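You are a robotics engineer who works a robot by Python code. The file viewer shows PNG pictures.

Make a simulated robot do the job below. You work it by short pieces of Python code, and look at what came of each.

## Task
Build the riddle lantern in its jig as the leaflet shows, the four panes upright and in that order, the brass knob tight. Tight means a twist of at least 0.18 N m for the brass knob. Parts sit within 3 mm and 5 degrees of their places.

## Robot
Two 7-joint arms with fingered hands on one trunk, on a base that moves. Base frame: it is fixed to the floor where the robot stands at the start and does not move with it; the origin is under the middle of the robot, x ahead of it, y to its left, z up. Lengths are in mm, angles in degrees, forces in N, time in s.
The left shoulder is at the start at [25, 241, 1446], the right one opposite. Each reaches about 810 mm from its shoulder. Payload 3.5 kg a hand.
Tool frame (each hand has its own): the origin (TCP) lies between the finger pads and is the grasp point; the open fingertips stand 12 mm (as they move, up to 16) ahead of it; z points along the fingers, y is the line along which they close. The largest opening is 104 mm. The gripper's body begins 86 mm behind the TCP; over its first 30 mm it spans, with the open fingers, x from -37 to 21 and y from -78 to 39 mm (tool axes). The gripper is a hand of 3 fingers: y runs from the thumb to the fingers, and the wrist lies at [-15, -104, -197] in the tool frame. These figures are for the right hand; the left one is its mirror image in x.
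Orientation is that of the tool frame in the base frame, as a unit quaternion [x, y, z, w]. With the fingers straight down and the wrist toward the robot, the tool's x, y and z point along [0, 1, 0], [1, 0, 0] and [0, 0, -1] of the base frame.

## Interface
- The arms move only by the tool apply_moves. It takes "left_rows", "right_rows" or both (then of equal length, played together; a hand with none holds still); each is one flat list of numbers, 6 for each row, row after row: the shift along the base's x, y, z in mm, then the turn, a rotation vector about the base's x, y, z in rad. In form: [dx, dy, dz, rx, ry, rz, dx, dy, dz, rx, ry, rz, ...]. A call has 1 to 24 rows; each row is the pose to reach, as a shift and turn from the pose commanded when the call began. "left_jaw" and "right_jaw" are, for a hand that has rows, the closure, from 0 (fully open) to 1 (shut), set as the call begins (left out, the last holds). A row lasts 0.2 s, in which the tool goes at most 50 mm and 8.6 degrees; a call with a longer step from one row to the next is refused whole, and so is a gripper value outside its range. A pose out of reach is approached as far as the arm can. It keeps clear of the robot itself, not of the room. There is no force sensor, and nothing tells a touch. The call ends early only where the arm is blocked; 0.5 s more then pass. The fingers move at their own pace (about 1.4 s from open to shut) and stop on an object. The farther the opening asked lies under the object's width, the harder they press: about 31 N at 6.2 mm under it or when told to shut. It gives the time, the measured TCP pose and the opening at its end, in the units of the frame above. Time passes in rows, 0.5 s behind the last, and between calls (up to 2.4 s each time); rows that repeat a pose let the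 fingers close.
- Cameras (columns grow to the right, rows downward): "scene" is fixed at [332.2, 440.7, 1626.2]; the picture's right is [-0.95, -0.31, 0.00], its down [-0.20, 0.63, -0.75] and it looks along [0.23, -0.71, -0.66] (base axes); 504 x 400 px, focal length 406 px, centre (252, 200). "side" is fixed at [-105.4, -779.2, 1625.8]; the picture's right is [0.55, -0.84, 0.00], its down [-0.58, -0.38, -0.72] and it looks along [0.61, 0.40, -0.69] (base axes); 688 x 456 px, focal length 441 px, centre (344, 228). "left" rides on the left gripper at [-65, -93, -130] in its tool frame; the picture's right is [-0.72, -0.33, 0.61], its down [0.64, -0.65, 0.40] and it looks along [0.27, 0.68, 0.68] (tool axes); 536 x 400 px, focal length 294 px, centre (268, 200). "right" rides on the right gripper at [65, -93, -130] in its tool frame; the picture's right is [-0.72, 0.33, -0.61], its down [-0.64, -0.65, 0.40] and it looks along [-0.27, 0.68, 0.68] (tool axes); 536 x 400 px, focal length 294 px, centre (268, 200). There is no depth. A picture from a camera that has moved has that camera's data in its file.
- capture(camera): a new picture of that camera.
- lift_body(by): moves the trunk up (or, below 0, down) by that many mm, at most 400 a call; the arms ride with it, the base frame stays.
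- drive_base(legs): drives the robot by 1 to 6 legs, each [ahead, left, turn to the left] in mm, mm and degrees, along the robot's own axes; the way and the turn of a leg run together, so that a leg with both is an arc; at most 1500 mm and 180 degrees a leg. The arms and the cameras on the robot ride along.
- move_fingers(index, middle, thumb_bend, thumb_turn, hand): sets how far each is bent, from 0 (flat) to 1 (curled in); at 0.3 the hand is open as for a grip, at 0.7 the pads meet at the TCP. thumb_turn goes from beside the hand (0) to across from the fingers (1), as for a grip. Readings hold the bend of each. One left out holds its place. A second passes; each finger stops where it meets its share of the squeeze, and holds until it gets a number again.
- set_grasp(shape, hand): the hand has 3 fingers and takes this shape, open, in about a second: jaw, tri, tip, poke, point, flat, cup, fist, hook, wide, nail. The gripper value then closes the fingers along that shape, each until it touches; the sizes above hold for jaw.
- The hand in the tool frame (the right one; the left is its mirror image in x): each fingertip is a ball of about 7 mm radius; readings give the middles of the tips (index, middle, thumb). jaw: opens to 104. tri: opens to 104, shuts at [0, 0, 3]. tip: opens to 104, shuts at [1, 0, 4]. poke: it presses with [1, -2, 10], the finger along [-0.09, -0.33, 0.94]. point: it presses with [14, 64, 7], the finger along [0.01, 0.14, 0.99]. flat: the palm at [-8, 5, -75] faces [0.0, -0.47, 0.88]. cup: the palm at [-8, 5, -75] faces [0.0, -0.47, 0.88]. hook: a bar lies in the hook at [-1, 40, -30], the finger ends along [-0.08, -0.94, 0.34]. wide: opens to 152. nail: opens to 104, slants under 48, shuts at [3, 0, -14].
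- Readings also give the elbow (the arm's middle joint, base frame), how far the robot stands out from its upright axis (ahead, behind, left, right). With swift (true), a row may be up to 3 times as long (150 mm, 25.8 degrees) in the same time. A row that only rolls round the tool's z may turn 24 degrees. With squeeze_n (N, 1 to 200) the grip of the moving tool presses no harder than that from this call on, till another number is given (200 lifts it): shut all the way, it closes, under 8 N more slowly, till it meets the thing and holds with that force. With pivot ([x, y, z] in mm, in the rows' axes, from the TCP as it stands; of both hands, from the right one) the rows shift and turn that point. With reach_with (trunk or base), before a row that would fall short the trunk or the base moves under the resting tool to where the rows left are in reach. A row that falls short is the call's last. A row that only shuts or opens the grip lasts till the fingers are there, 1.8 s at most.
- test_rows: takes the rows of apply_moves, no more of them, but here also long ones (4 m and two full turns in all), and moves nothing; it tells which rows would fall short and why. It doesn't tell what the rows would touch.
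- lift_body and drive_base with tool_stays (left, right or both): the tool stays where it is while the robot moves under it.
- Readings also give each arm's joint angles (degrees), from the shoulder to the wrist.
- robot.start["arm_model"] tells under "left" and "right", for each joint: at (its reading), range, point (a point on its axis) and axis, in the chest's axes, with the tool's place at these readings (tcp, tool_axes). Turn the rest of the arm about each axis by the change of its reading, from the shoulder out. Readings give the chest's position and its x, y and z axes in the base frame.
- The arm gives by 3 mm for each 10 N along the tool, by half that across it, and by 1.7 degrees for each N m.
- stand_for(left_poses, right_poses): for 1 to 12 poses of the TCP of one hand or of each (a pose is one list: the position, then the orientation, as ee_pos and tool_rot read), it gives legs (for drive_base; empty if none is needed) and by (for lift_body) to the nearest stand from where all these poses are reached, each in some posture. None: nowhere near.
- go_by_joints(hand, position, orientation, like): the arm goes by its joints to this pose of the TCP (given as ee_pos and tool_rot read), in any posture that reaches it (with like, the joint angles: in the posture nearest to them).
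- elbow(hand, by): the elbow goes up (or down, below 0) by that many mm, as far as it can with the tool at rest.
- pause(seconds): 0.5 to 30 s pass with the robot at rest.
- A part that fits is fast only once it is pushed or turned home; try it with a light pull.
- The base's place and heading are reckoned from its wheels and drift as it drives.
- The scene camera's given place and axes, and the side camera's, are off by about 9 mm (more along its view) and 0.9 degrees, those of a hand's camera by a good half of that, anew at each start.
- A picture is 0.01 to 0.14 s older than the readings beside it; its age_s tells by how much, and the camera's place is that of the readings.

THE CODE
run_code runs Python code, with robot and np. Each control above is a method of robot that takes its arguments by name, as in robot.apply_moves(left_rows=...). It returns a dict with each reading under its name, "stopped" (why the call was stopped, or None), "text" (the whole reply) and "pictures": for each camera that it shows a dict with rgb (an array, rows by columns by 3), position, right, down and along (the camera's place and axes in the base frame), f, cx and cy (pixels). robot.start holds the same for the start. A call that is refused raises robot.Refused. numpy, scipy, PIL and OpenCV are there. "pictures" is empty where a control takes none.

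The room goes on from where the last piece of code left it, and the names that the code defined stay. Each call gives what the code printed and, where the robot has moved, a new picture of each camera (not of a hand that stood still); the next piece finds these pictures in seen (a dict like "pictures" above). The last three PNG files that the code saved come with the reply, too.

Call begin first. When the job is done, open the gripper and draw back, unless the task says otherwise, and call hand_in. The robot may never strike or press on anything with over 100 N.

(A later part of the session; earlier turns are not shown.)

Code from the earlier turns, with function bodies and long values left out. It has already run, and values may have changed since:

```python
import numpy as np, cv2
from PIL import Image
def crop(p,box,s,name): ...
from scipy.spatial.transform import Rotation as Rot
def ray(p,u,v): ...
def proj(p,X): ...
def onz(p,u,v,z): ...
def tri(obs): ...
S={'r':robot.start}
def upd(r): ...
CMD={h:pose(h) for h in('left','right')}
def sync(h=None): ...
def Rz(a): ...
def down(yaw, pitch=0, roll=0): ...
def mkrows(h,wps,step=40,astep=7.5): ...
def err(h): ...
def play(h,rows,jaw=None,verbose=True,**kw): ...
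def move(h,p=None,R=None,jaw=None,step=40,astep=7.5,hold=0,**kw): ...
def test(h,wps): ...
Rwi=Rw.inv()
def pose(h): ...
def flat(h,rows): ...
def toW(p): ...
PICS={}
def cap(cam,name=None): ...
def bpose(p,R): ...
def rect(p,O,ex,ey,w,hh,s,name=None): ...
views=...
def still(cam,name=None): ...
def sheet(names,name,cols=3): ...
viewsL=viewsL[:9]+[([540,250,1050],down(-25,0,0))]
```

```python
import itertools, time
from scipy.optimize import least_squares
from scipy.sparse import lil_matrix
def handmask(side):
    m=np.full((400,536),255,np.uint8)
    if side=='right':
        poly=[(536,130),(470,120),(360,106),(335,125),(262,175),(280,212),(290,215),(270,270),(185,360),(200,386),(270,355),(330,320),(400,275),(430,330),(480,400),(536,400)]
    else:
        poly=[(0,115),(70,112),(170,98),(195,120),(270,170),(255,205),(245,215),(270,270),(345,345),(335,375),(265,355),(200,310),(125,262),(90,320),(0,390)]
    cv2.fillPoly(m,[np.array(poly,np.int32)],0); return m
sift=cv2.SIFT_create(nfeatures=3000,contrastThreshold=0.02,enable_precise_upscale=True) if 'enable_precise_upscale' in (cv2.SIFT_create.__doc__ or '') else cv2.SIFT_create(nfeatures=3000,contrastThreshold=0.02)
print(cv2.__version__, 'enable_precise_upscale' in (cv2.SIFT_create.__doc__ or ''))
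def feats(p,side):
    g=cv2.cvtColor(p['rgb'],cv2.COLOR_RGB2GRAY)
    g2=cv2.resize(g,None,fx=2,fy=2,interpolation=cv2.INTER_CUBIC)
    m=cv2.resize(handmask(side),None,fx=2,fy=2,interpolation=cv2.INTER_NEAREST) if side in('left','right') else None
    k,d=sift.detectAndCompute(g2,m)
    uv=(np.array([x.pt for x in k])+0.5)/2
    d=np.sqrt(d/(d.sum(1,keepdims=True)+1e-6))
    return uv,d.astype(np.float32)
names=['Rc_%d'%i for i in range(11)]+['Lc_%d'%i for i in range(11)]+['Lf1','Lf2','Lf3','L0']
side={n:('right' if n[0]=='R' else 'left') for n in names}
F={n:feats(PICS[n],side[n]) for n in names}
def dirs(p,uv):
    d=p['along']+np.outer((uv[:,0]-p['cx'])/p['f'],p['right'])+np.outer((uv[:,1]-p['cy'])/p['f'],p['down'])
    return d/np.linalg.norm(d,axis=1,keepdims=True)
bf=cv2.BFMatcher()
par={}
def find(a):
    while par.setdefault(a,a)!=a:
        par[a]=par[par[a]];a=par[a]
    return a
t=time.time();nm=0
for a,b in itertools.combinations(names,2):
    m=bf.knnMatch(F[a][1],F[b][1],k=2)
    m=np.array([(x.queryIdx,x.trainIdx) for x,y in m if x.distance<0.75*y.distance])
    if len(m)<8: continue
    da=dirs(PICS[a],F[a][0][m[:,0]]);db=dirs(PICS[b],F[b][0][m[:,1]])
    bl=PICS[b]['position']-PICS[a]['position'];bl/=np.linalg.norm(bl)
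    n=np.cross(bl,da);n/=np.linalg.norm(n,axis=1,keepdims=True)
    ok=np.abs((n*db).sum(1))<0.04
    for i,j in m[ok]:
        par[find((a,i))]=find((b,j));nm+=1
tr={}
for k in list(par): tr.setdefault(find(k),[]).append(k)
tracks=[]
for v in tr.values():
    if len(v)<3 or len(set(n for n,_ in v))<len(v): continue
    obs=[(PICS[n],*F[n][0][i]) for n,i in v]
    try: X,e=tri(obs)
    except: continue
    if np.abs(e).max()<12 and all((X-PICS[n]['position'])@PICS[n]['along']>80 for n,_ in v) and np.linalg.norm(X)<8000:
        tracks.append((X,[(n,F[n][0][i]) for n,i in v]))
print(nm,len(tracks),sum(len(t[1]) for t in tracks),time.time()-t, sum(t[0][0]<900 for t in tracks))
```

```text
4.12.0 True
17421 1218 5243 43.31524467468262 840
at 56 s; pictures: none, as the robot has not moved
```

```python
import scipy.sparse as sp, scipy.sparse.linalg as spl
def camR(p):
    M=np.stack([p['right'],p['down'],p['along']],1); U,_,V=np.linalg.svd(M); return U@V
def ba(names,tracks,sig_t=0.7,sig_r=0.15,intr=True,iters=15,sigpx=0.3):
    ni={n:i for i,n in enumerate(names)}; N=len(names)
    R0=np.array([camR(PICS[n]) for n in names]);C0=np.array([PICS[n]['position'] for n in names]);T0=np.array([PICS[n]['tool'][0] if 'tool' in PICS[n] else PICS[n]['position'] for n in names])
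    sd=np.array([0 if side[n]=='right' else 1 for n in names])
    ci=np.array([ni[n] for X,o in tracks for n,_ in o]);pi=np.array([k for k,(X,o) in enumerate(tracks) for _ in o]);uv=np.array([u for X,o in tracks for _,u in o])
    X=np.array([t[0] for t in tracks]); M=len(X)
    g=np.zeros((2,10)); v=np.zeros((N,6))
    def cams(g,v):
        Rn=Rot.from_rotvec(np.radians(v[:,3:])).as_matrix()
        R=Rn@R0@Rot.from_rotvec(np.radians(g[sd,3:6])).as_matrix()
        C=T0+v[:,:3]+np.einsum('nij,nj->ni',Rn,C0-T0+np.einsum('nij,nj->ni',R0,g[sd,:3]))
        return R,C
    def res(g,v,X):
        R,C=cams(g,v)
        q=np.einsum('nji,nj->ni',R[ci],X[pi]-C[ci]); x=q[:,:2]/q[:,2:]
        gg=g[sd[ci]]
        x=x*(1+gg[:,7:8]*0.01*(x**2).sum(1,keepdims=True))
        return (x*(293.8+gg[:,6:7])+np.array([268,200])+gg[:,8:10]-uv)
    n=len(ci)
    for it in range(iters):
        r=res(g,v,X); e=np.linalg.norm(r,axis=1); sc=max(0.5,4*0.5**it)
        w=np.sqrt(1/(1+(e/sc)**2))/sigpx
        rows=[];cols=[];vals=[]
        def add(d,c):
            d=d*w[:,None]
            rows.append(np.arange(2*n));cols.append(np.repeat(c,2));vals.append(d.ravel())
        for k in range(10):
            g2=g.copy();g2[:,k]+=1e-3;add((res(g2,v,X)-r)/1e-3,sd[ci]*10+k)
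        for k in range(6):
            v2=v.copy();v2[:,k]+=1e-3;add((res(g,v2,X)-r)/1e-3,20+ci*6+k)
        for k in range(3):
            X2=X.copy();X2[:,k]+=1e-3;add((res(g,v,X2)-r)/1e-3,20+6*N+pi*3+k)
        J=sp.csr_matrix((np.concatenate(vals),(np.concatenate(rows),np.concatenate(cols))),shape=(2*n,20+6*N+3*M))
        si=[5,2,2,2] if intr else [1e-3]*4
        pw=np.concatenate([np.tile(1/np.array([5,5,5,.5,.5,.5]+si),2),np.tile([1/sig_t]*3+[1/sig_r]*3,N),np.full(3*M,1e-3)])**2
        x0=np.concatenate([g.ravel(),v.ravel(),np.zeros(3*M)])
        H=(J.T@J+sp.diags(pw)).tocsc()
        lu=spl.splu(H); dx=lu.solve(-(J.T@(r*w[:,None]).ravel())-pw*x0)
        g+=dx[:20].reshape(2,10);v+=dx[20:20+6*N].reshape(N,6);X=X+dx[20+6*N:].reshape(M,3)
    e=np.linalg.norm(res(g,v,X),axis=1)
    I=np.zeros((H.shape[0],20));I[:20]=np.eye(20);cov=lu.solve(I)[:20]
    print('med err',np.median(e),'inl',(e<1).mean());print(g);print('sd',np.sqrt(np.diag(cov)).reshape(2,10));print('v std',v.std(0))
    return g,v,X,cams(g,v),e,pi
names=[n for n in names if n!='L0']
tracks=[(X,[o for o in ob if o[0]!='L0']) for X,ob in tracks]; tracks=[t for t in tracks if len(t[1])>=3]
o1=ba(names,tracks,intr=True)
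o2=ba(names,tracks,intr=False)
print(o2[1])
```

```text
med err 0.1507982761494167 inl 0.9368442292171105
[[ 1.7   3.57  0.05 -0.23  0.07  0.78  0.54  0.04 -0.06 -0.31]
 [ 0.36  8.19 -1.61 -0.   -0.    0.31  0.4  -0.01 -0.13  0.21]]
sd [[0.79 0.67 0.82 0.08 0.09 0.07 0.3  0.06 0.24 0.24]
 [0.73 0.72 0.74 0.07 0.08 0.06 0.25 0.05 0.2  0.19]]
v std [0.42 0.46 0.4  0.06 0.08 0.05]
med err 0.1508522212114175 inl 0.9368442292171105
[[ 1.97  3.81  0.39 -0.28  0.08  0.79  0.    0.   -0.   -0.  ]
 [ 0.5   7.87 -1.42  0.01 -0.    0.31  0.   -0.    0.    0.  ]]
sd [[0.76 0.64 0.74 0.07 0.08 0.07 0.   0.   0.   0.  ]
 [0.7  0.69 0.69 0.07 0.08 0.06 0.   0.   0.   0.  ]]
v std [0.42 0.46 0.39 0.07 0.08 0.05]
[[ 0.39  0.05 -0.45  0.05  0.01 -0.03]
 [-0.11 -0.09  0.39 -0.01  0.03  0.01]
 [-0.32 -0.35 -0.1  -0.02  0.02 -0.1 ]
 [ 0.02 -0.29 -0.08  0.06 -0.01  0.03]
 [-0.44  0.5  -0.6  -0.02 -0.03  0.02]
 [-0.05  0.13 -0.34 -0.07  0.02 -0.06]
 [ 0.36  0.17  0.77  0.15 -0.03  0.04]
 [-0.51 -0.71 -0.27 -0.02  0.05 -0.03]
 [ 0.47 -0.23  1.06 -0.1  -0.06 -0.09]
 [-0.05  0.14  0.27 -0.   -0.01  0.05]
 [ 0.25  0.65 -0.37  0.13 -0.    0.05]
 [-0.25  0.65  0.18 -0.04 -0.   -0.05]
 [-0.43 -0.96 -0.5  -0.02 -0.11 -0.05]
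 [ 0.28 -0.27 -0.03  0.01  0.02  0.02]
 [ 0.21  0.74 -0.07 -0.03  0.03  0.09]
 [ 0.1   0.66  0.06  0.09  0.05 -0.06]
 [-0.74 -0.14  0.15  0.02  0.   -0.03]
 [-0.28 -0.4  -0.07 -0.17 -0.    0.03]
 [ 1.02  0.41  0.23  0.04 -0.03  0.06]
 [ 0.61 -0.75  0.27 -0.06 -0.12  0.03]
 [ 0.18 -0.12  0.13  0.04 -0.03 -0.08]
 [ 0.29  0.38  0.26  0.03  0.06 -0.02]
 [-0.75 -0.27 -0.55  0.04  0.35  0.03]
 [-0.3  -0.29 -0.43  0.01 -0.03  0.02]
 [ 0.08  0.41  0.1   0.01 -0.05 -0.01]]
at 56 s; pictures: none, as the robot has not moved
```

```python
g,v,Xm,(Rc,Cc),e,pi=ba(names,tracks,sig_t=0.5,sig_r=0.08,intr=False)
G={'right':g[0,:6].copy(),'left':g[1,:6].copy()}
def setcam(p,R,C):
    p['position']=C.copy();p['right'],p['down'],p['along']=R[:,0].copy(),R[:,1].copy(),R[:,2].copy()
# nominal mounts in the tool frame
MN={}
for s in('right','left'):
    ns=[n for n in names if side[n]==s]
    Rm=Rot.concatenate([PICS[n]['tool'][1].inv()*Rot.from_matrix(camR(PICS[n])) for n in ns])
    tm=np.array([PICS[n]['tool'][1].inv().apply(PICS[n]['position']-PICS[n]['tool'][0]) for n in ns])
    MN[s]=(Rm.mean(),tm.mean(0)); print(s,tm.mean(0),tm.std(0),np.degrees((Rm*Rm.mean().inv()).magnitude()).max())
MT={s:(MN[s][0]*Rot.from_rotvec(np.radians(G[s][3:])),MN[s][1]+MN[s][0].apply(G[s][:3])) for s in MN}
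print(MT['right'][1],MT['left'][1])
RAW={n:dict(PICS[n]) for n in names}
for i,n in enumerate(names): setcam(PICS[n],Rc[i],Cc[i])
# map
MX=[];MD=[];MV=[]
for k,(X0,ob) in enumerate(tracks):
    ek=e[pi==k]
    if (ek<0.6).sum()<3: continue
    for (n,u),ee in zip(ob,ek):
        if ee<0.6:
            j=np.argmin(np.abs(F[n][0]-u).sum(1)); MX.append(Xm[k]);MD.append(F[n][1][j]);MV.append(k)
MX=np.array(MX);MD=np.array(MD);MV=np.array(MV);print(MX.shape)
def rect(p,O,ex,ey,w,hh,s,name=None):
    xs=(np.arange(int(w*s))+.5)/s; ys=(np.arange(int(hh*s))+.5)/s
    X=np.asarray(O,float)+xs[None,:,None]*np.asarray(ex,float)+ys[:,None,None]*np.asarray(ey,float)
    uv=proj(p,X).astype(np.float32)-0.5
    im=cv2.remap(p['rgb'],uv[...,0],uv[...,1],cv2.INTER_CUBIC)
    if name: Image.fromarray(im).save(name)
    return im
def top(p,c,half,s,name=None):
    # top view: up = +u, right = -v
    return rect(p,np.array(c,float)+[half,half,0],[0,-1,0],[-1,0,0],2*half,2*half,s,name)
h={'FL':[('Rc_3',38,176),('Rc_6',103,208),('Lc_3',456,249),('Lc_6',415,278),('Lc_7',418,334)],
   'BL':[('Rc_3',146,155),('Rc_6',189,204),('Lc_3',356,213),('Lc_6',324,261),('Lc_7',347,229)],
   'BR':[('Rc_3',181,237),('Rc_6',210,275),('Lc_3',392,133),('Lc_6',357,195),('Lc_7',441,155)],
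   'FR':[('Rc_3',79,277),('Rc_6',117,295),('Lc_3',498,151),('Lc_6',431,196)]}
for k,o in h.items(): print(k,tri([(PICS[n],a+.5,b+.5) for n,a,b in o]))
```

```text
med err 0.15140254757550406 inl 0.9364406779661016
[[ 1.78  3.83  0.4  -0.28  0.11  0.79  0.    0.   -0.   -0.  ]
 [ 0.67  8.03 -1.35  0.03 -0.02  0.3   0.   -0.    0.    0.  ]]
sd [[0.56 0.46 0.54 0.05 0.05 0.04 0.   0.   0.   0.  ]
 [0.51 0.51 0.51 0.04 0.05 0.04 0.   0.   0.   0.  ]]
v std [0.41 0.45 0.36 0.06 0.08 0.05]
right [  65.13  -93.49 -130.  ] [0.75 0.96 0.65] 0.2266989013946972
left [ -64.9   -93.61 -130.07] [0.87 0.73 0.48] 0.15300923095509292
[  61.29  -95.13 -129.27] [ -60.61 -100.   -127.32]
(4115, 3)
FL (array([ 492.86, -141.87,  819.94]), [array([0.4, 0. ]), array([-0.3, -0.4]), array([0.3, 0.1]), array([-0.5,  0.2]), array([ 1.1, -0.1])])
BL (array([ 613.19, -143.75,  818.7 ]), [array([ 0.5, -0.2]), array([-0.4,  0.2]), array([ 0.6, -0.1]), array([-0.2,  0.1]), array([-0.5, -0.1])])
BR (array([ 607.91, -263.96,  818.01]), [array([-2.4,  0.8]), array([-1.7,  0.6]), array([2.6, 0.6]), array([-8.5, -1.6]), array([4. , 2.5])])
FR (array([ 491.03, -261.73,  818.02]), [array([-0. ,  0.5]), array([-0.5, -0. ]), array([0.1, 0.4]), array([-0.8, -0.2])])
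at 56 s; pictures: none, as the robot has not moved
```

```python
def grid(ims,name,cols=2):
    ims=list(ims)
    while len(ims)%cols: ims.append(np.zeros_like(ims[0]))
    Image.fromarray(np.vstack([np.hstack(ims[i:i+cols]) for i in range(0,len(ims),cols)])).save(name)
grid([top(PICS[n],[552,-203,819],90,4) for n in('Rc_3','Rc_5','Lc_3','Lc_4')],'a.png')
```

```text
at 56 s; pictures: a.png
```

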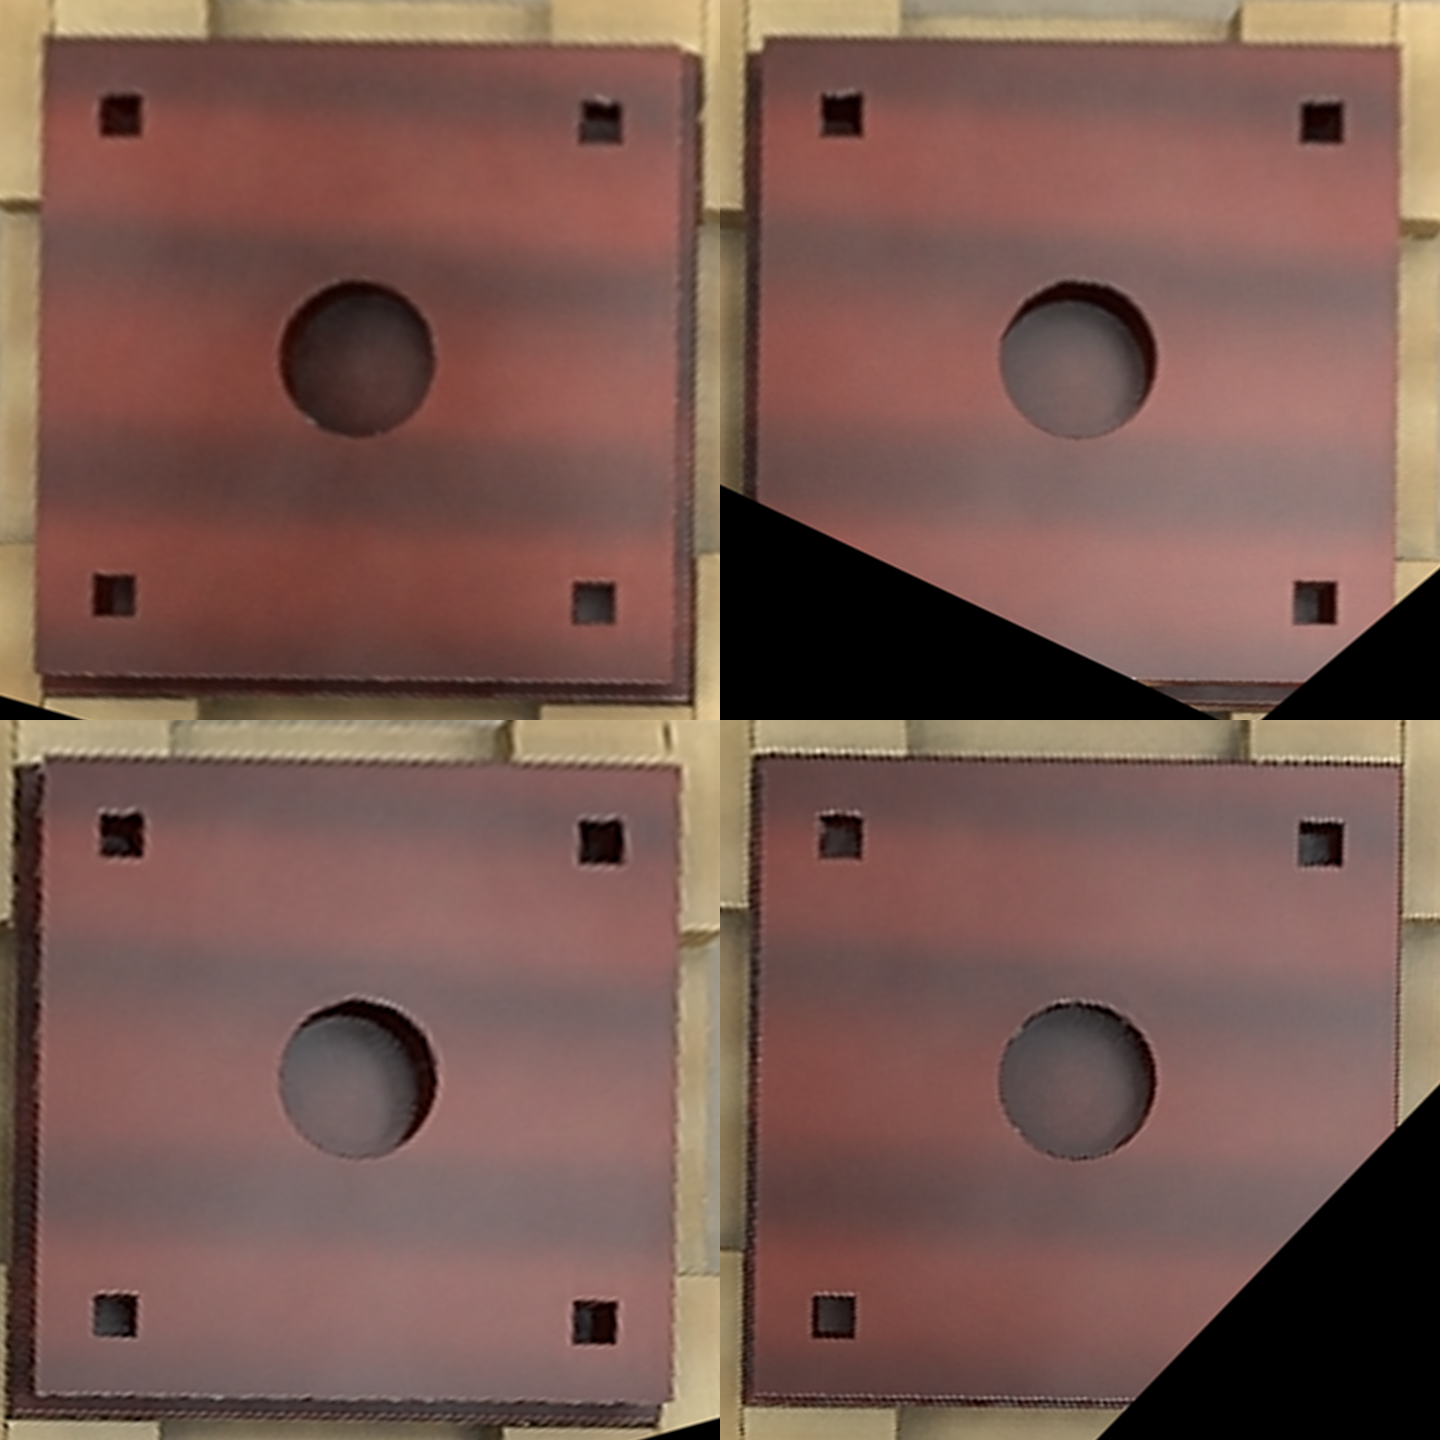

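```python
JC=np.array([552.35,-202.4,819.0]); JY=-0.85
HOLE={k:JC+Rz(JY).apply([a*60,b*60,0]) for k,(a,b) in dict(BL=(1,1),BR=(1,-1),FL=(-1,1),FR=(-1,-1)).items()}
def c8(x,y): return (PICS['Rc_8'],40+x/5,90+y/5)
def c10(x,y): return (PICS['Rc_10'],115+x/6,190+y/6)
def c9(x,y): return (PICS['Rc_9'],140+x/6,45+y/6)
print('t1',tri([c8(516,70),c10(433,90),c9(529,92)]))
print('t2',tri([c8(680,284),c10(732,205),c9(593,297)]))
print('t3',tri([c8(843,505),c10(1001,312),c9(661,523)]))
print('t4',tri([c8(1011,725),c9(742,770)]))
print('p1 foot FR',tri([c8(194,615),c10(232,546),c9(152,612)]))
print('p1 sh FR',tri([c8(470,165),c10(440,200),c9(470,168)]))
print('flame',tri([c8(224,200),c9(312,263),(PICS['Lc_7'],366,33.5)]))
```

```text
t1 (array([ 769.64, -380.97,  984.14]), [array([-0. ,  0.3]), array([-0.2,  0.3]), array([ 0.3, -0.2])])
t2 (array([ 769.31, -430.16,  983.96]), [array([-0.2,  0.6]), array([-0.1, -0.1]), array([ 0.3, -0.4])])
t3 (array([ 768.51, -479.85,  983.34]), [array([-0.3,  0.7]), array([ 0.1, -0.4]), array([ 0.1, -0.4])])
t4 (array([ 770.45, -529.21,  981.89]), [array([-0.2,  0.2]), array([ 0.2, -0.1])])
p1 foot FR (array([ 760.74, -388.57,  803.13]), [array([-0.1, -0. ]), array([ 0.2, -0.2]), array([-0.1,  0. ])])
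p1 sh FR (array([ 761.94, -388.71,  968.73]), [array([0.4, 0.2]), array([-0.1, -0.2]), array([-0.3, -0.2])])
flame (array([ 794.37, -315.62,  862.72]), [array([-0.3,  0.6]), array([-0.7,  0.4]), array([-1.3, -0.7])])
at 56 s; pictures: none, as the robot has not moved
```

```python
ns=('Rc_8','Rc_9','Rc_10','Rc_7')
Image.fromarray(np.vstack([rect(PICS[n],[790,-360,984],[0,-1,0],[-1,0,0],190,40,8) for n in ns])).save('a.png')
Image.fromarray(np.vstack([rect(PICS[n],[790,-360,969],[0,-1,0],[-1,0,0],190,40,8) for n in ns])).save('b.png')
grid([top(PICS[n],[794,-316,843],35,7) for n in('Rc_7','Rc_8','Rc_10','Lc_7','Lc_4','Rc_5')],'c.png',3)
```

```text
at 56 s; pictures: a.png, b.png, c.png
```

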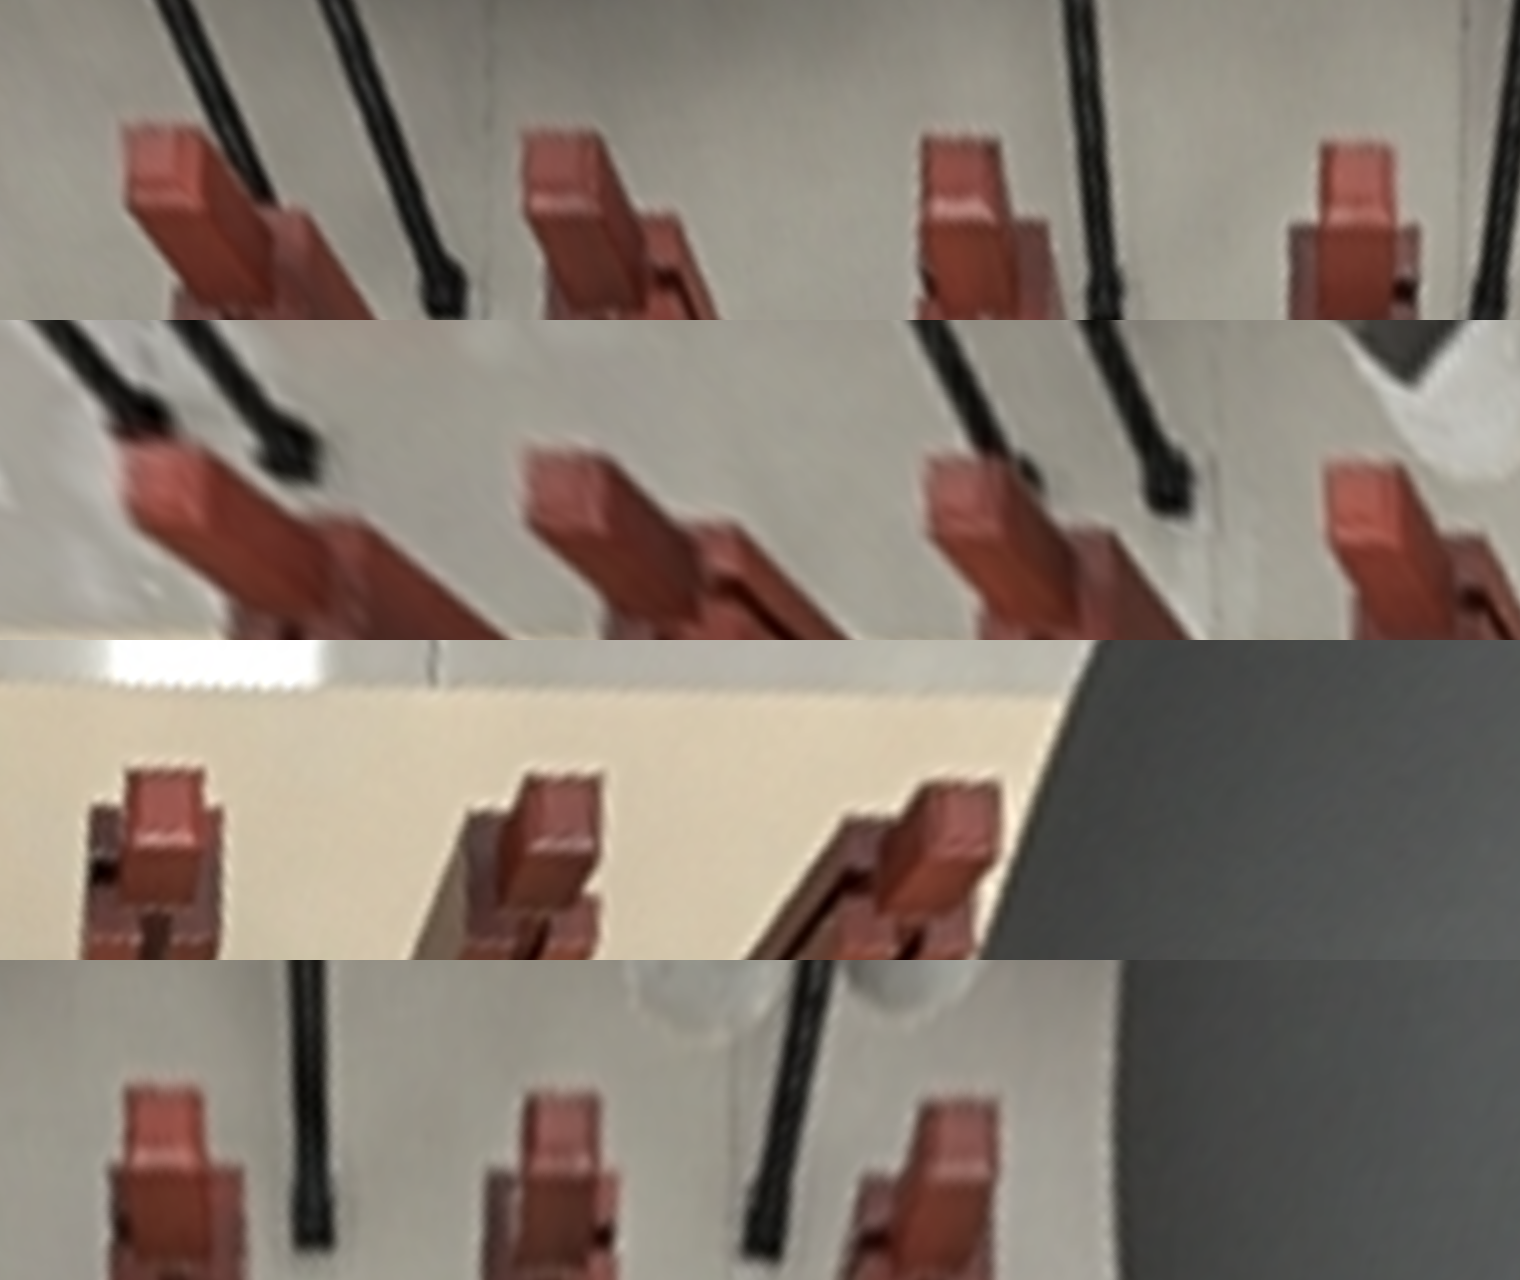

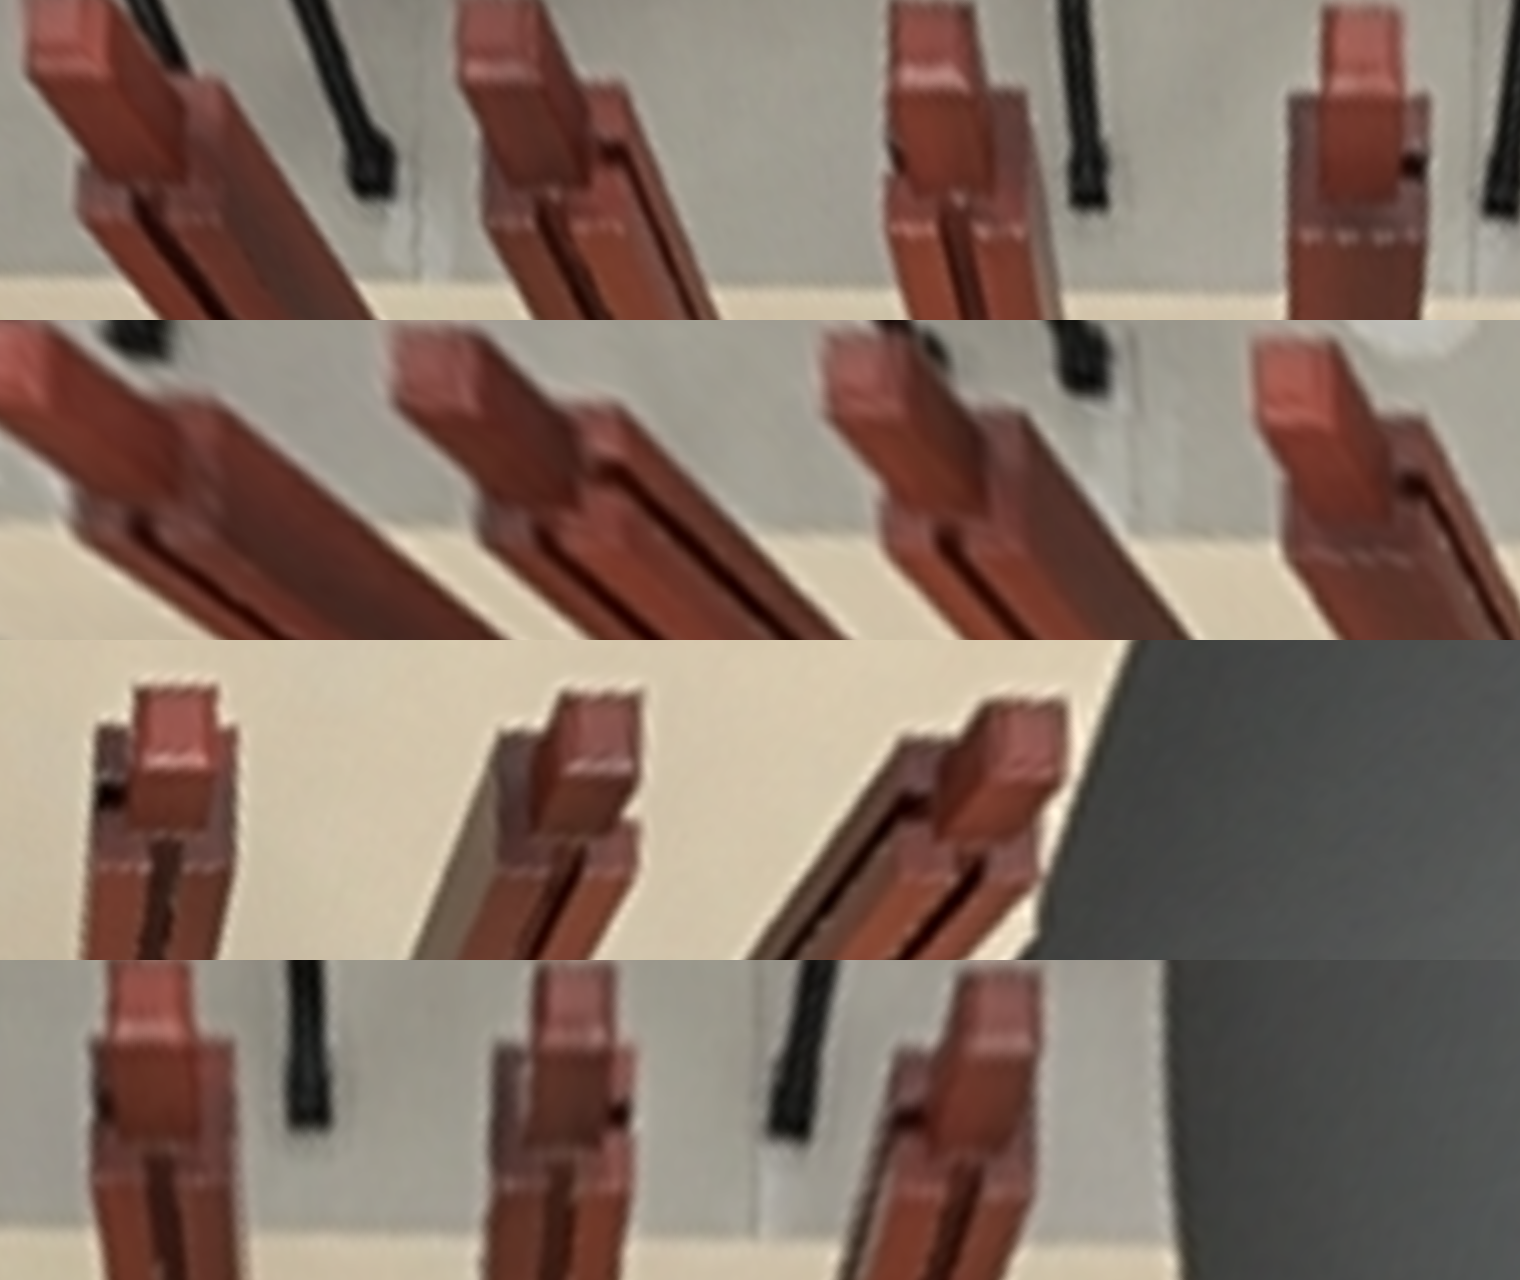

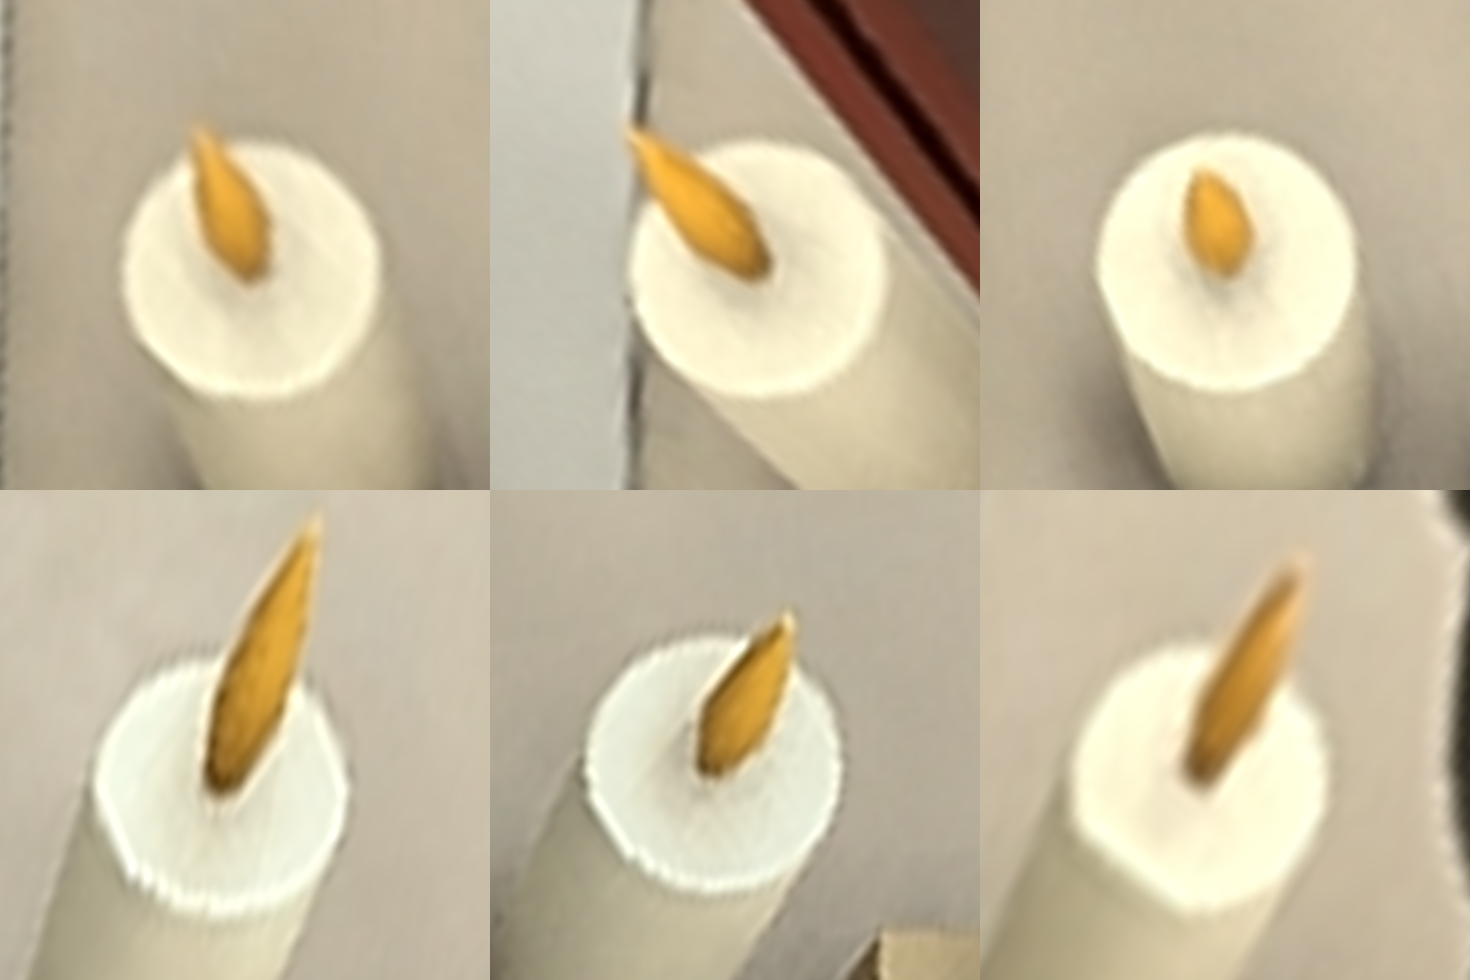

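```python
def fromtop(n,c,half,s,x,y):
    p=PICS[n] if isinstance(n,str) else n
    X=np.array(c,float)+[half-y/s,half-x/s,0]; return (p,*proj(p,X))
o=[fromtop(n,[794,-316,843],35,7,x,y) for n,x,y in[('Rc_7',252,270),('Rc_8',268,270),('Rc_10',247,262),('Lc_7',222,295),('Lc_4',224,273),('Rc_5',219,288)]]
CAND,e_=tri(o);print(CAND,e_)
def loc(p,s,verbose=True,prior=(1.0,0.2)):
    # refine the pose of a hand picture against the map
    R0=camR(p); C0=p['position']+R0@G[s][:3]; R0=R0@Rot.from_rotvec(np.radians(G[s][3:])).as_matrix()
    C0=C0+OFF['t']
    setcam(p,R0,C0)
    uv,d=feats(p,s)
    z=(MX-C0)@R0[:,2]; pr=proj(p,MX)
    vis=np.where((z>60)&(pr[:,0]>0)&(pr[:,0]<536)&(pr[:,1]>0)&(pr[:,1]<400))[0]
    D=d@MD[vis].T
    dist=np.linalg.norm(uv[:,None,:]-pr[vis][None],axis=2)
    D[dist>OFF['gate']]=0
    j=D.argmax(1);ok=D.max(1)>0.9
    X=MX[vis[j[ok]]];u=uv[ok]
    def f(x):
        R=Rot.from_rotvec(np.radians(x[3:])).as_matrix()@R0; q=(X-C0-x[:3])@R
        return (q[:,:2]/q[:,2:]*293.8+[268,200]-u)
    x=np.zeros(6)
    for it in range(12):
        r=f(x);e=np.linalg.norm(r,axis=1);sc=max(0.4,3*0.6**it);w=np.sqrt(1/(1+(e/sc)**2)**2)/0.3
        J=np.stack([((f(x+1e-3*np.eye(6)[k])-r)/1e-3*w[:,None]).ravel() for k in range(6)],1)
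        pw=np.array([1/prior[0]]*3+[1/prior[1]]*3)**2
        H=J.T@J+np.diag(pw); x-=np.linalg.solve(H,J.T@(r*w[:,None]).ravel()+pw*x)
    e=np.linalg.norm(f(x),axis=1)
    R=Rot.from_rotvec(np.radians(x[3:])).as_matrix()@R0;C=C0+x[:3]
    setcam(p,R,C)
    Rt=Rot.from_matrix(R)*MT[s][0].inv(); p['vt']=(C-Rt.apply(MT[s][1]),Rt)
    p['feat']=(uv,d); p['side']=s
    if verbose: print('loc',s,'n',(e<0.7).sum(),'near',((e<0.7)&(X[:,0]<900)).sum(),'dx',x,'sd',np.sqrt(np.diag(np.linalg.inv(H)))[:3],'| vis-cmd',p['vt'][0]-CMD[s][0],np.degrees((Rt*CMD[s][1].inv()).as_rotvec()))
    return p
OFF={'t':np.zeros(3),'gate':6}
def look(s,name=None,wait=True,**kw):
    if wait: upd(robot.pause(seconds=0.5))
    p=cap(s,name); return loc(p,s,**kw)
look('right');look('left')
for pit in(0,15,25):
    test('right',[([700,-330,1050],down(0,pit)),([790,-316,900],down(0,pit)),([790,-316,820],down(0,pit))])
```

```text
[ 794.55 -315.47  837.  ] [array([-0.1,  0. ]), array([-0.,  0.]), array([-0. , -0.1]), array([0.1, 0.1]), array([ 0. , -0.1]), array([ 0., -0.])]
loc right n 29 near 3 dx [ 0.63  0.18  0.44 -0.02  0.06 -0.  ] sd [0.59 0.57 0.77] | vis-cmd [ 0.28  0.55 -1.27] [-0.02  0.26  0.14]
loc left n 241 near 194 dx [ 0.29  0.37  0.25  0.03  0.05 -0.01] sd [0.12 0.12 0.11] | vis-cmd [-0.99  2.12 -0.86] [-0.35  0.06 -0.13]
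right hand would fall short: row 2, 3 (row 2: the arm is stretched; short by 72.0 mm and 0.0 degrees; the last pose is in reach with the trunk moved by -250.0 mm; with reach_with the robot looks for a place from which the rows are in reach)
right fingertips at the last pose, as now bent (base frame): [[687.0, -586.0, 816.0], [682.0, -603.0, 815.0], [575.0, -552.0, 817.0]]
right hand would fall short: row 2, 3 (row 2: the arm is stretched; short by 37.0 mm and 0.0 degrees; the last pose is in reach with the trunk moved by -200.0 mm; with reach_with the robot looks for a place from which the rows are in reach)
right fingertips at the last pose, as now bent (base frame): [[686.0, -586.0, 831.0], [681.0, -602.0, 830.0], [578.0, -553.0, 802.0]]
right hand would fall short: row 2, 3 (row 2: the arm is stretched; short by 28.0 mm and 0.0 degrees; the last pose is in reach with the trunk moved by -200.0 mm; with reach_with the robot looks for a place from which the rows are in reach)
right fingertips at the last pose, as now bent (base frame): [[683.0, -585.0, 841.0], [679.0, -601.0, 840.0], [581.0, -554.0, 793.0]]
at 57 s; pictures: scene, side
```

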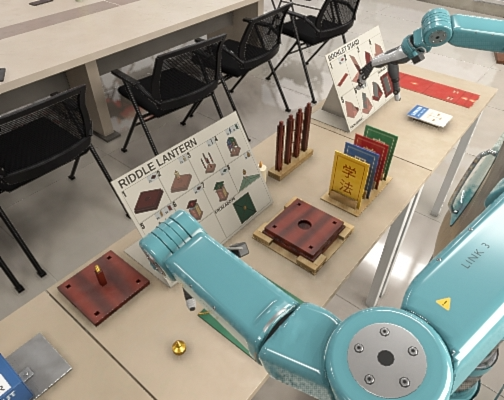

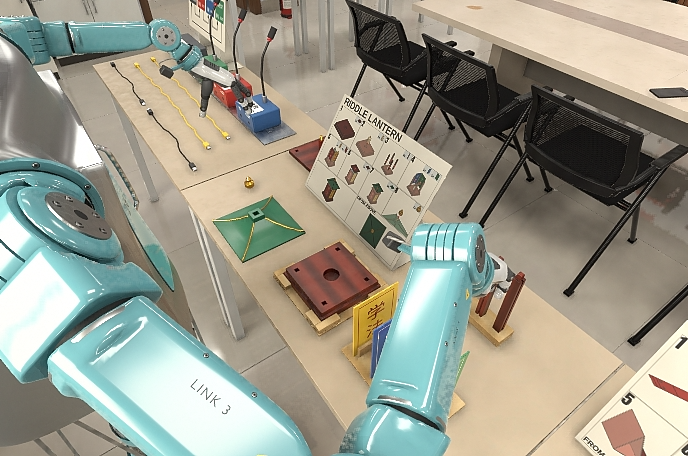

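```python
def info():
    r=S['r']
    for h in('left','right'): print(h,'tcp',pose(h)[0],'elbow',Rwi.apply(r[h+'_elbow']),'q',r[h+'_joint angles'])
    print('chest',Rwi.apply(r['chest position']),'bow',np.degrees(np.arcsin(-r['chest axes'][0][2])) ,r['chest axes'],r['trunk travel left (down, up)'])
move('left',[560,200,1050],down(-10))
move('right',[700,-320,1060],down(0,5))
info()
r=upd(robot.lift_body(by=-120,tool_stays='both')); info(); print(err('left'),err('right'))
```

```text
left at [ 558.81  199.5  1048.7 ] err [-1.19 -0.5  -1.3 ] [ 0.01 -0.16 -0.11] gap 103.7 t 58.0
right at [ 702.76 -320.97 1060.3 ] err [ 2.76 -0.97  0.3 ] [-0.09  0.45  0.  ] gap 103.7 t 59.9
left tcp [ 558.84  199.4  1048.8 ] elbow [ 190.5  315.7 1264.9] q [28.7, 69.1, -34.5, 101.6, 61.0, -51.7, 16.0]
right tcp [ 702.76 -320.97 1060.3 ] elbow [ 367.66 -503.2  1207.  ] q [56.5, 16.7, -52.4, 75.3, 21.5, -71.3, 44.1]
chest [  93.16 -199.44 1366.4 ] bow 2.01149503550997 [[0.936, -0.3501, -0.0351], [0.3504, 0.9366, 0.0002], [0.0328, -0.0125, 0.9994]] [-460.0, 294.0]
left tcp [ 559.99  200.04 1050.2 ] elbow [ 200.69  330.48 1197.4 ] q [39.6, 77.9, -26.4, 111.4, 72.6, -65.6, 18.0]
right tcp [ 702.84 -321.47 1060.1 ] elbow [ 404.01 -516.89 1128.6 ] q [68.8, 19.0, -48.3, 87.9, 28.3, -89.0, 43.7]
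chest [ 116.27 -198.74 1246.5 ] bow 5.583713534650804 [[0.9322, -0.3487, -0.0973], [0.3503, 0.9366, 0.0], [0.0911, -0.0341, 0.9953]] [-340.0, 414.0]
(array([-0.01,  0.04,  0.2 ]), array([ 0.01, -0.16, -0.27])) (array([ 2.84, -1.47,  0.1 ]), array([-0.1 ,  0.04,  0.1 ]))
at 62 s; pictures: scene, right, left, side
```

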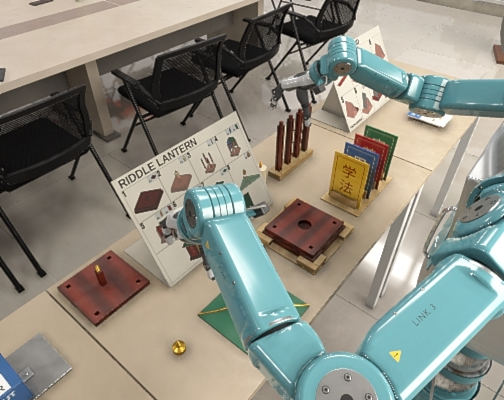

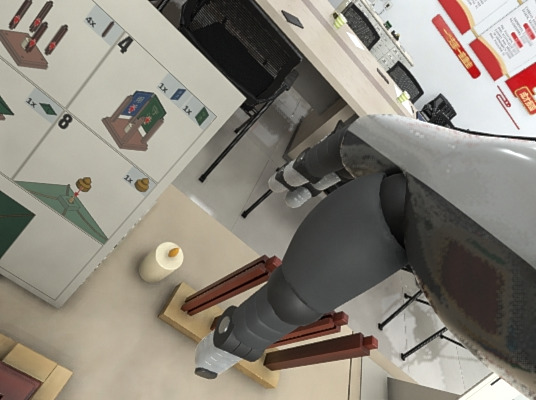

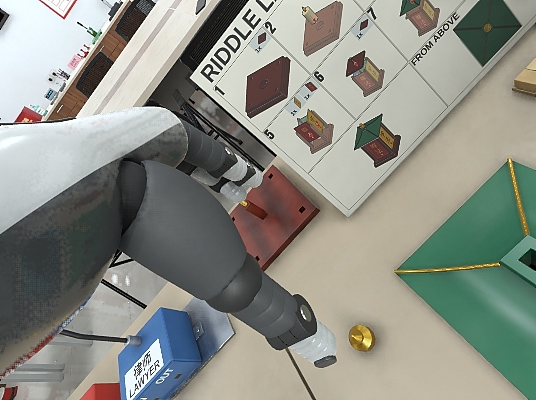

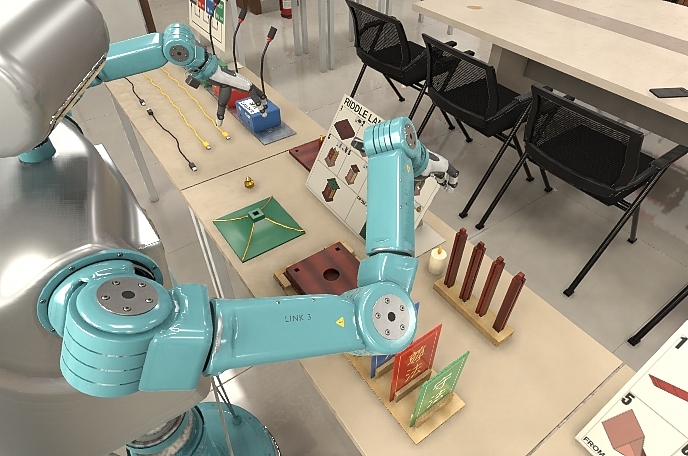

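```python
AM=robot.start['arm_model']
def chest():
    r=S['r']; M=np.array(r['chest axes']).T; U,_,V=np.linalg.svd(M)
    return Rwi.apply(r['chest position']),Rwi*Rot.from_matrix(U@V)
def fk(h,q,ch=None):
    m=AM[h]; c,Rc_=ch or chest()
    R=np.eye(3);t=np.zeros(3);pts=[]
    for i in range(7):
        a=np.array(m['axis'][i]);p=np.array(m['point'][i])
        pts.append(R@p+t)
        Ri=Rot.from_rotvec(a/np.linalg.norm(a)*np.radians(q[i]-m['at'][i])).as_matrix()
        t=t+R@(p-Ri@p);R=R@Ri
    U,_,V=np.linalg.svd(np.array(m['tool_axes']).T)
    return c+Rc_.apply(R@np.array(m['tcp'])+t),Rc_*Rot.from_matrix(R@U@V),c+Rc_.apply(np.array(pts))
def ik(h,p,R,q0=None,ch=None,w=0.02):
    q0=np.array(S['r'][h+'_joint angles'] if q0 is None else q0,float); rg=np.array(AM[h]['range'])
    def f(q):
        a,b,_=fk(h,q,ch); return np.r_[a-p,np.degrees((b*R.inv()).as_rotvec())*4,(q-q0)*w]
    s=least_squares(f,np.clip(q0,rg[:,0]+2.1,rg[:,1]-2.1),bounds=(rg[:,0]+2,rg[:,1]-2))
    return s.x,np.linalg.norm(s.fun[:6]),fk(h,s.x,ch)[2]
a,b,pts=fk('right',S['r']['right_joint angles']);print(a,pts)
for pit in(0,10,15,20):
    q,e_,pts=ik('right',[794,-315,820],down(0,pit));print(pit,q,e_,pts[3],pts[5])
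    test('right',[([790,-316,1000],down(0,pit)),([794,-316,900],down(0,pit)),([794,-316,820],down(0,pit))])
```

```text
[ 702.29 -320.08 1059.92] [[ 135.85 -372.27 1244.55]
 [ 135.72 -439.27 1244.55]
 [ 212.09 -468.89 1205.98]
 [ 404.99 -517.72 1129.94]
 [ 477.58 -466.14 1158.89]
 [ 581.4  -335.03 1247.59]
 [ 618.13 -335.05 1206.61]]
0 [ 68.88  -6.18 -49.97  11.38  26.58 -33.91  26.51] 21.921609381253912 [ 409.89 -385.48 1127.37] [ 663.2  -335.58 1019.3 ]
right hand would fall short: row 2, 3 (row 2: the arm is stretched; short by 11.0 mm and 0.0 degrees; the last pose is in reach with the trunk moved by -150.0 mm; with reach_with the robot looks for a place from which the rows are in reach)
right fingertips at the last pose, as now bent (base frame): [[693.0, -588.0, 816.0], [688.0, -605.0, 815.0], [581.0, -554.0, 818.0]]
10 [ 66.78  -6.17 -56.02  11.59  19.14 -25.49  38.47] 4.261448023046615 [ 404.07 -383.69 1115.35] [ 652.11 -331.27  996.74]
right hand would fall short: row 3 (row 3: the arm is stretched; short by 15.0 mm and 0.0 degrees; the last pose is in reach with the trunk moved by -100.0 mm; with reach_with the robot looks for a place from which the rows are in reach)
right fingertips at the last pose, as now bent (base frame): [[693.0, -588.0, 826.0], [688.0, -604.0, 826.0], [582.0, -554.0, 807.0]]
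15 [ 62.46  -1.61 -58.4   22.89   7.41 -26.92  51.68] 0.07975208201413565 [ 395.92 -406.85 1092.75] [ 641.9  -330.11  983.49]
every row is in reach
right fingertips at the last pose, as now bent (base frame): [[692.0, -588.0, 831.0], [687.0, -604.0, 831.0], [584.0, -554.0, 803.0]]
20 [ 58.52   1.44 -58.05  30.71  -5.74 -27.37  63.06] 0.04783306822233049 [ 386.01 -422.96 1074.59] [ 628.28 -330.1   969.62]
every row is in reach
right fingertips at the last pose, as now bent (base frame): [[691.0, -587.0, 836.0], [686.0, -604.0, 836.0], [585.0, -555.0, 798.0]]
at 62 s; pictures: scene, side
```

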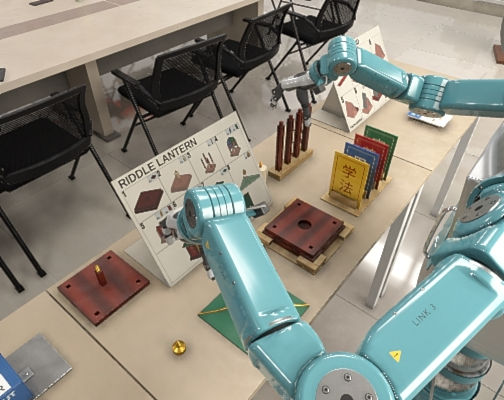

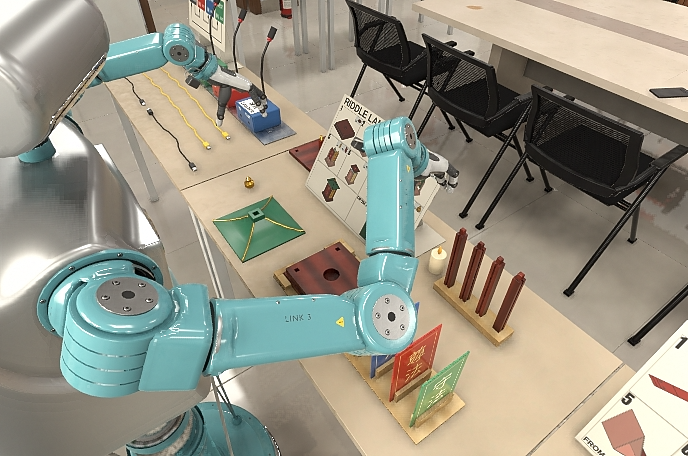

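```python
move('right',[730,-318,1020],down(0,0),jaw=0.38)
r=upd(robot.lift_body(by=-100,tool_stays='both')); info()
test('right',[([794,-315,1000],down(0)),([794,-315,900],down(0)),([794,-315,822],down(0))])
move('right',[780,-314,1000],down(0,0)); move('right',[793,-314,900],down(0,0),step=25); info()
p=look('right','Rk1'); print(S['r']['right_fingertips'])
```

```text
right at [ 732.69 -317.41 1019.4 ] err [ 2.69  0.59 -0.6 ] [0.04 0.25 0.13] gap 74.2 t 63.2
left tcp [ 558.71  200.63 1049.2 ] elbow [ 233.6   337.81 1117.2 ] q [55.4, 79.6, -18.9, 113.9, 81.8, -81.9, 18.3]
right tcp [ 732.53 -318.11 1017.8 ] elbow [ 454.15 -499.1  1072.9 ] q [82.4, 14.8, -44.6, 80.4, 34.1, -97.3, 39.2]
chest [ 146.52 -199.76 1146.7 ] bow 10.36975980547742 [[0.9213, -0.3446, -0.18], [0.3503, 0.9366, 0.0], [0.1686, -0.063, 0.9837]] [-240.0, 514.0]
every row is in reach
right fingertips at the last pose, as now bent (base frame): [[675.0, -581.0, 816.0], [670.0, -597.0, 816.0], [599.0, -559.0, 817.0]]
right at [ 780.72 -315.45 1000.  ] err [ 0.72 -1.45 -0.  ] [0.2  0.28 0.04] gap 64.1 t 66.5
right at [ 795.93 -314.17  896.4 ] err [ 2.93 -0.17 -3.6 ] [0.13 0.19 0.13] gap 64.1 t 68.0
left tcp [ 558.71  200.63 1048.9 ] elbow [ 233.6   337.81 1117.2 ] q [55.4, 79.6, -19.0, 113.9, 81.8, -81.9, 18.2]
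right tcp [ 795.93 -314.17  896.4 ] elbow [ 451.65 -459.38 1039.5 ] q [77.2, 7.7, -47.5, 55.3, 27.9, -73.6, 33.0]
chest [ 146.39 -199.7  1146.6 ] bow 10.363935144347387 [[0.9213, -0.3446, -0.1799], [0.3503, 0.9366, 0.0], [0.1685, -0.063, 0.9837]] [-240.0, 514.0]
loc right n 13 near 5 dx [-0.36  0.05 -0.28  0.04  0.12 -0.13] sd [0.32 0.27 0.45] | vis-cmd [ 2.46 -0.2  -2.79] [0.08 0.26 0.02]
[[6.2, 38.9, 4.6], [-11.5, 39.0, 4.4], [0.0, -39.0, 3.0]]
at 69 s; pictures: scene, right, side
```

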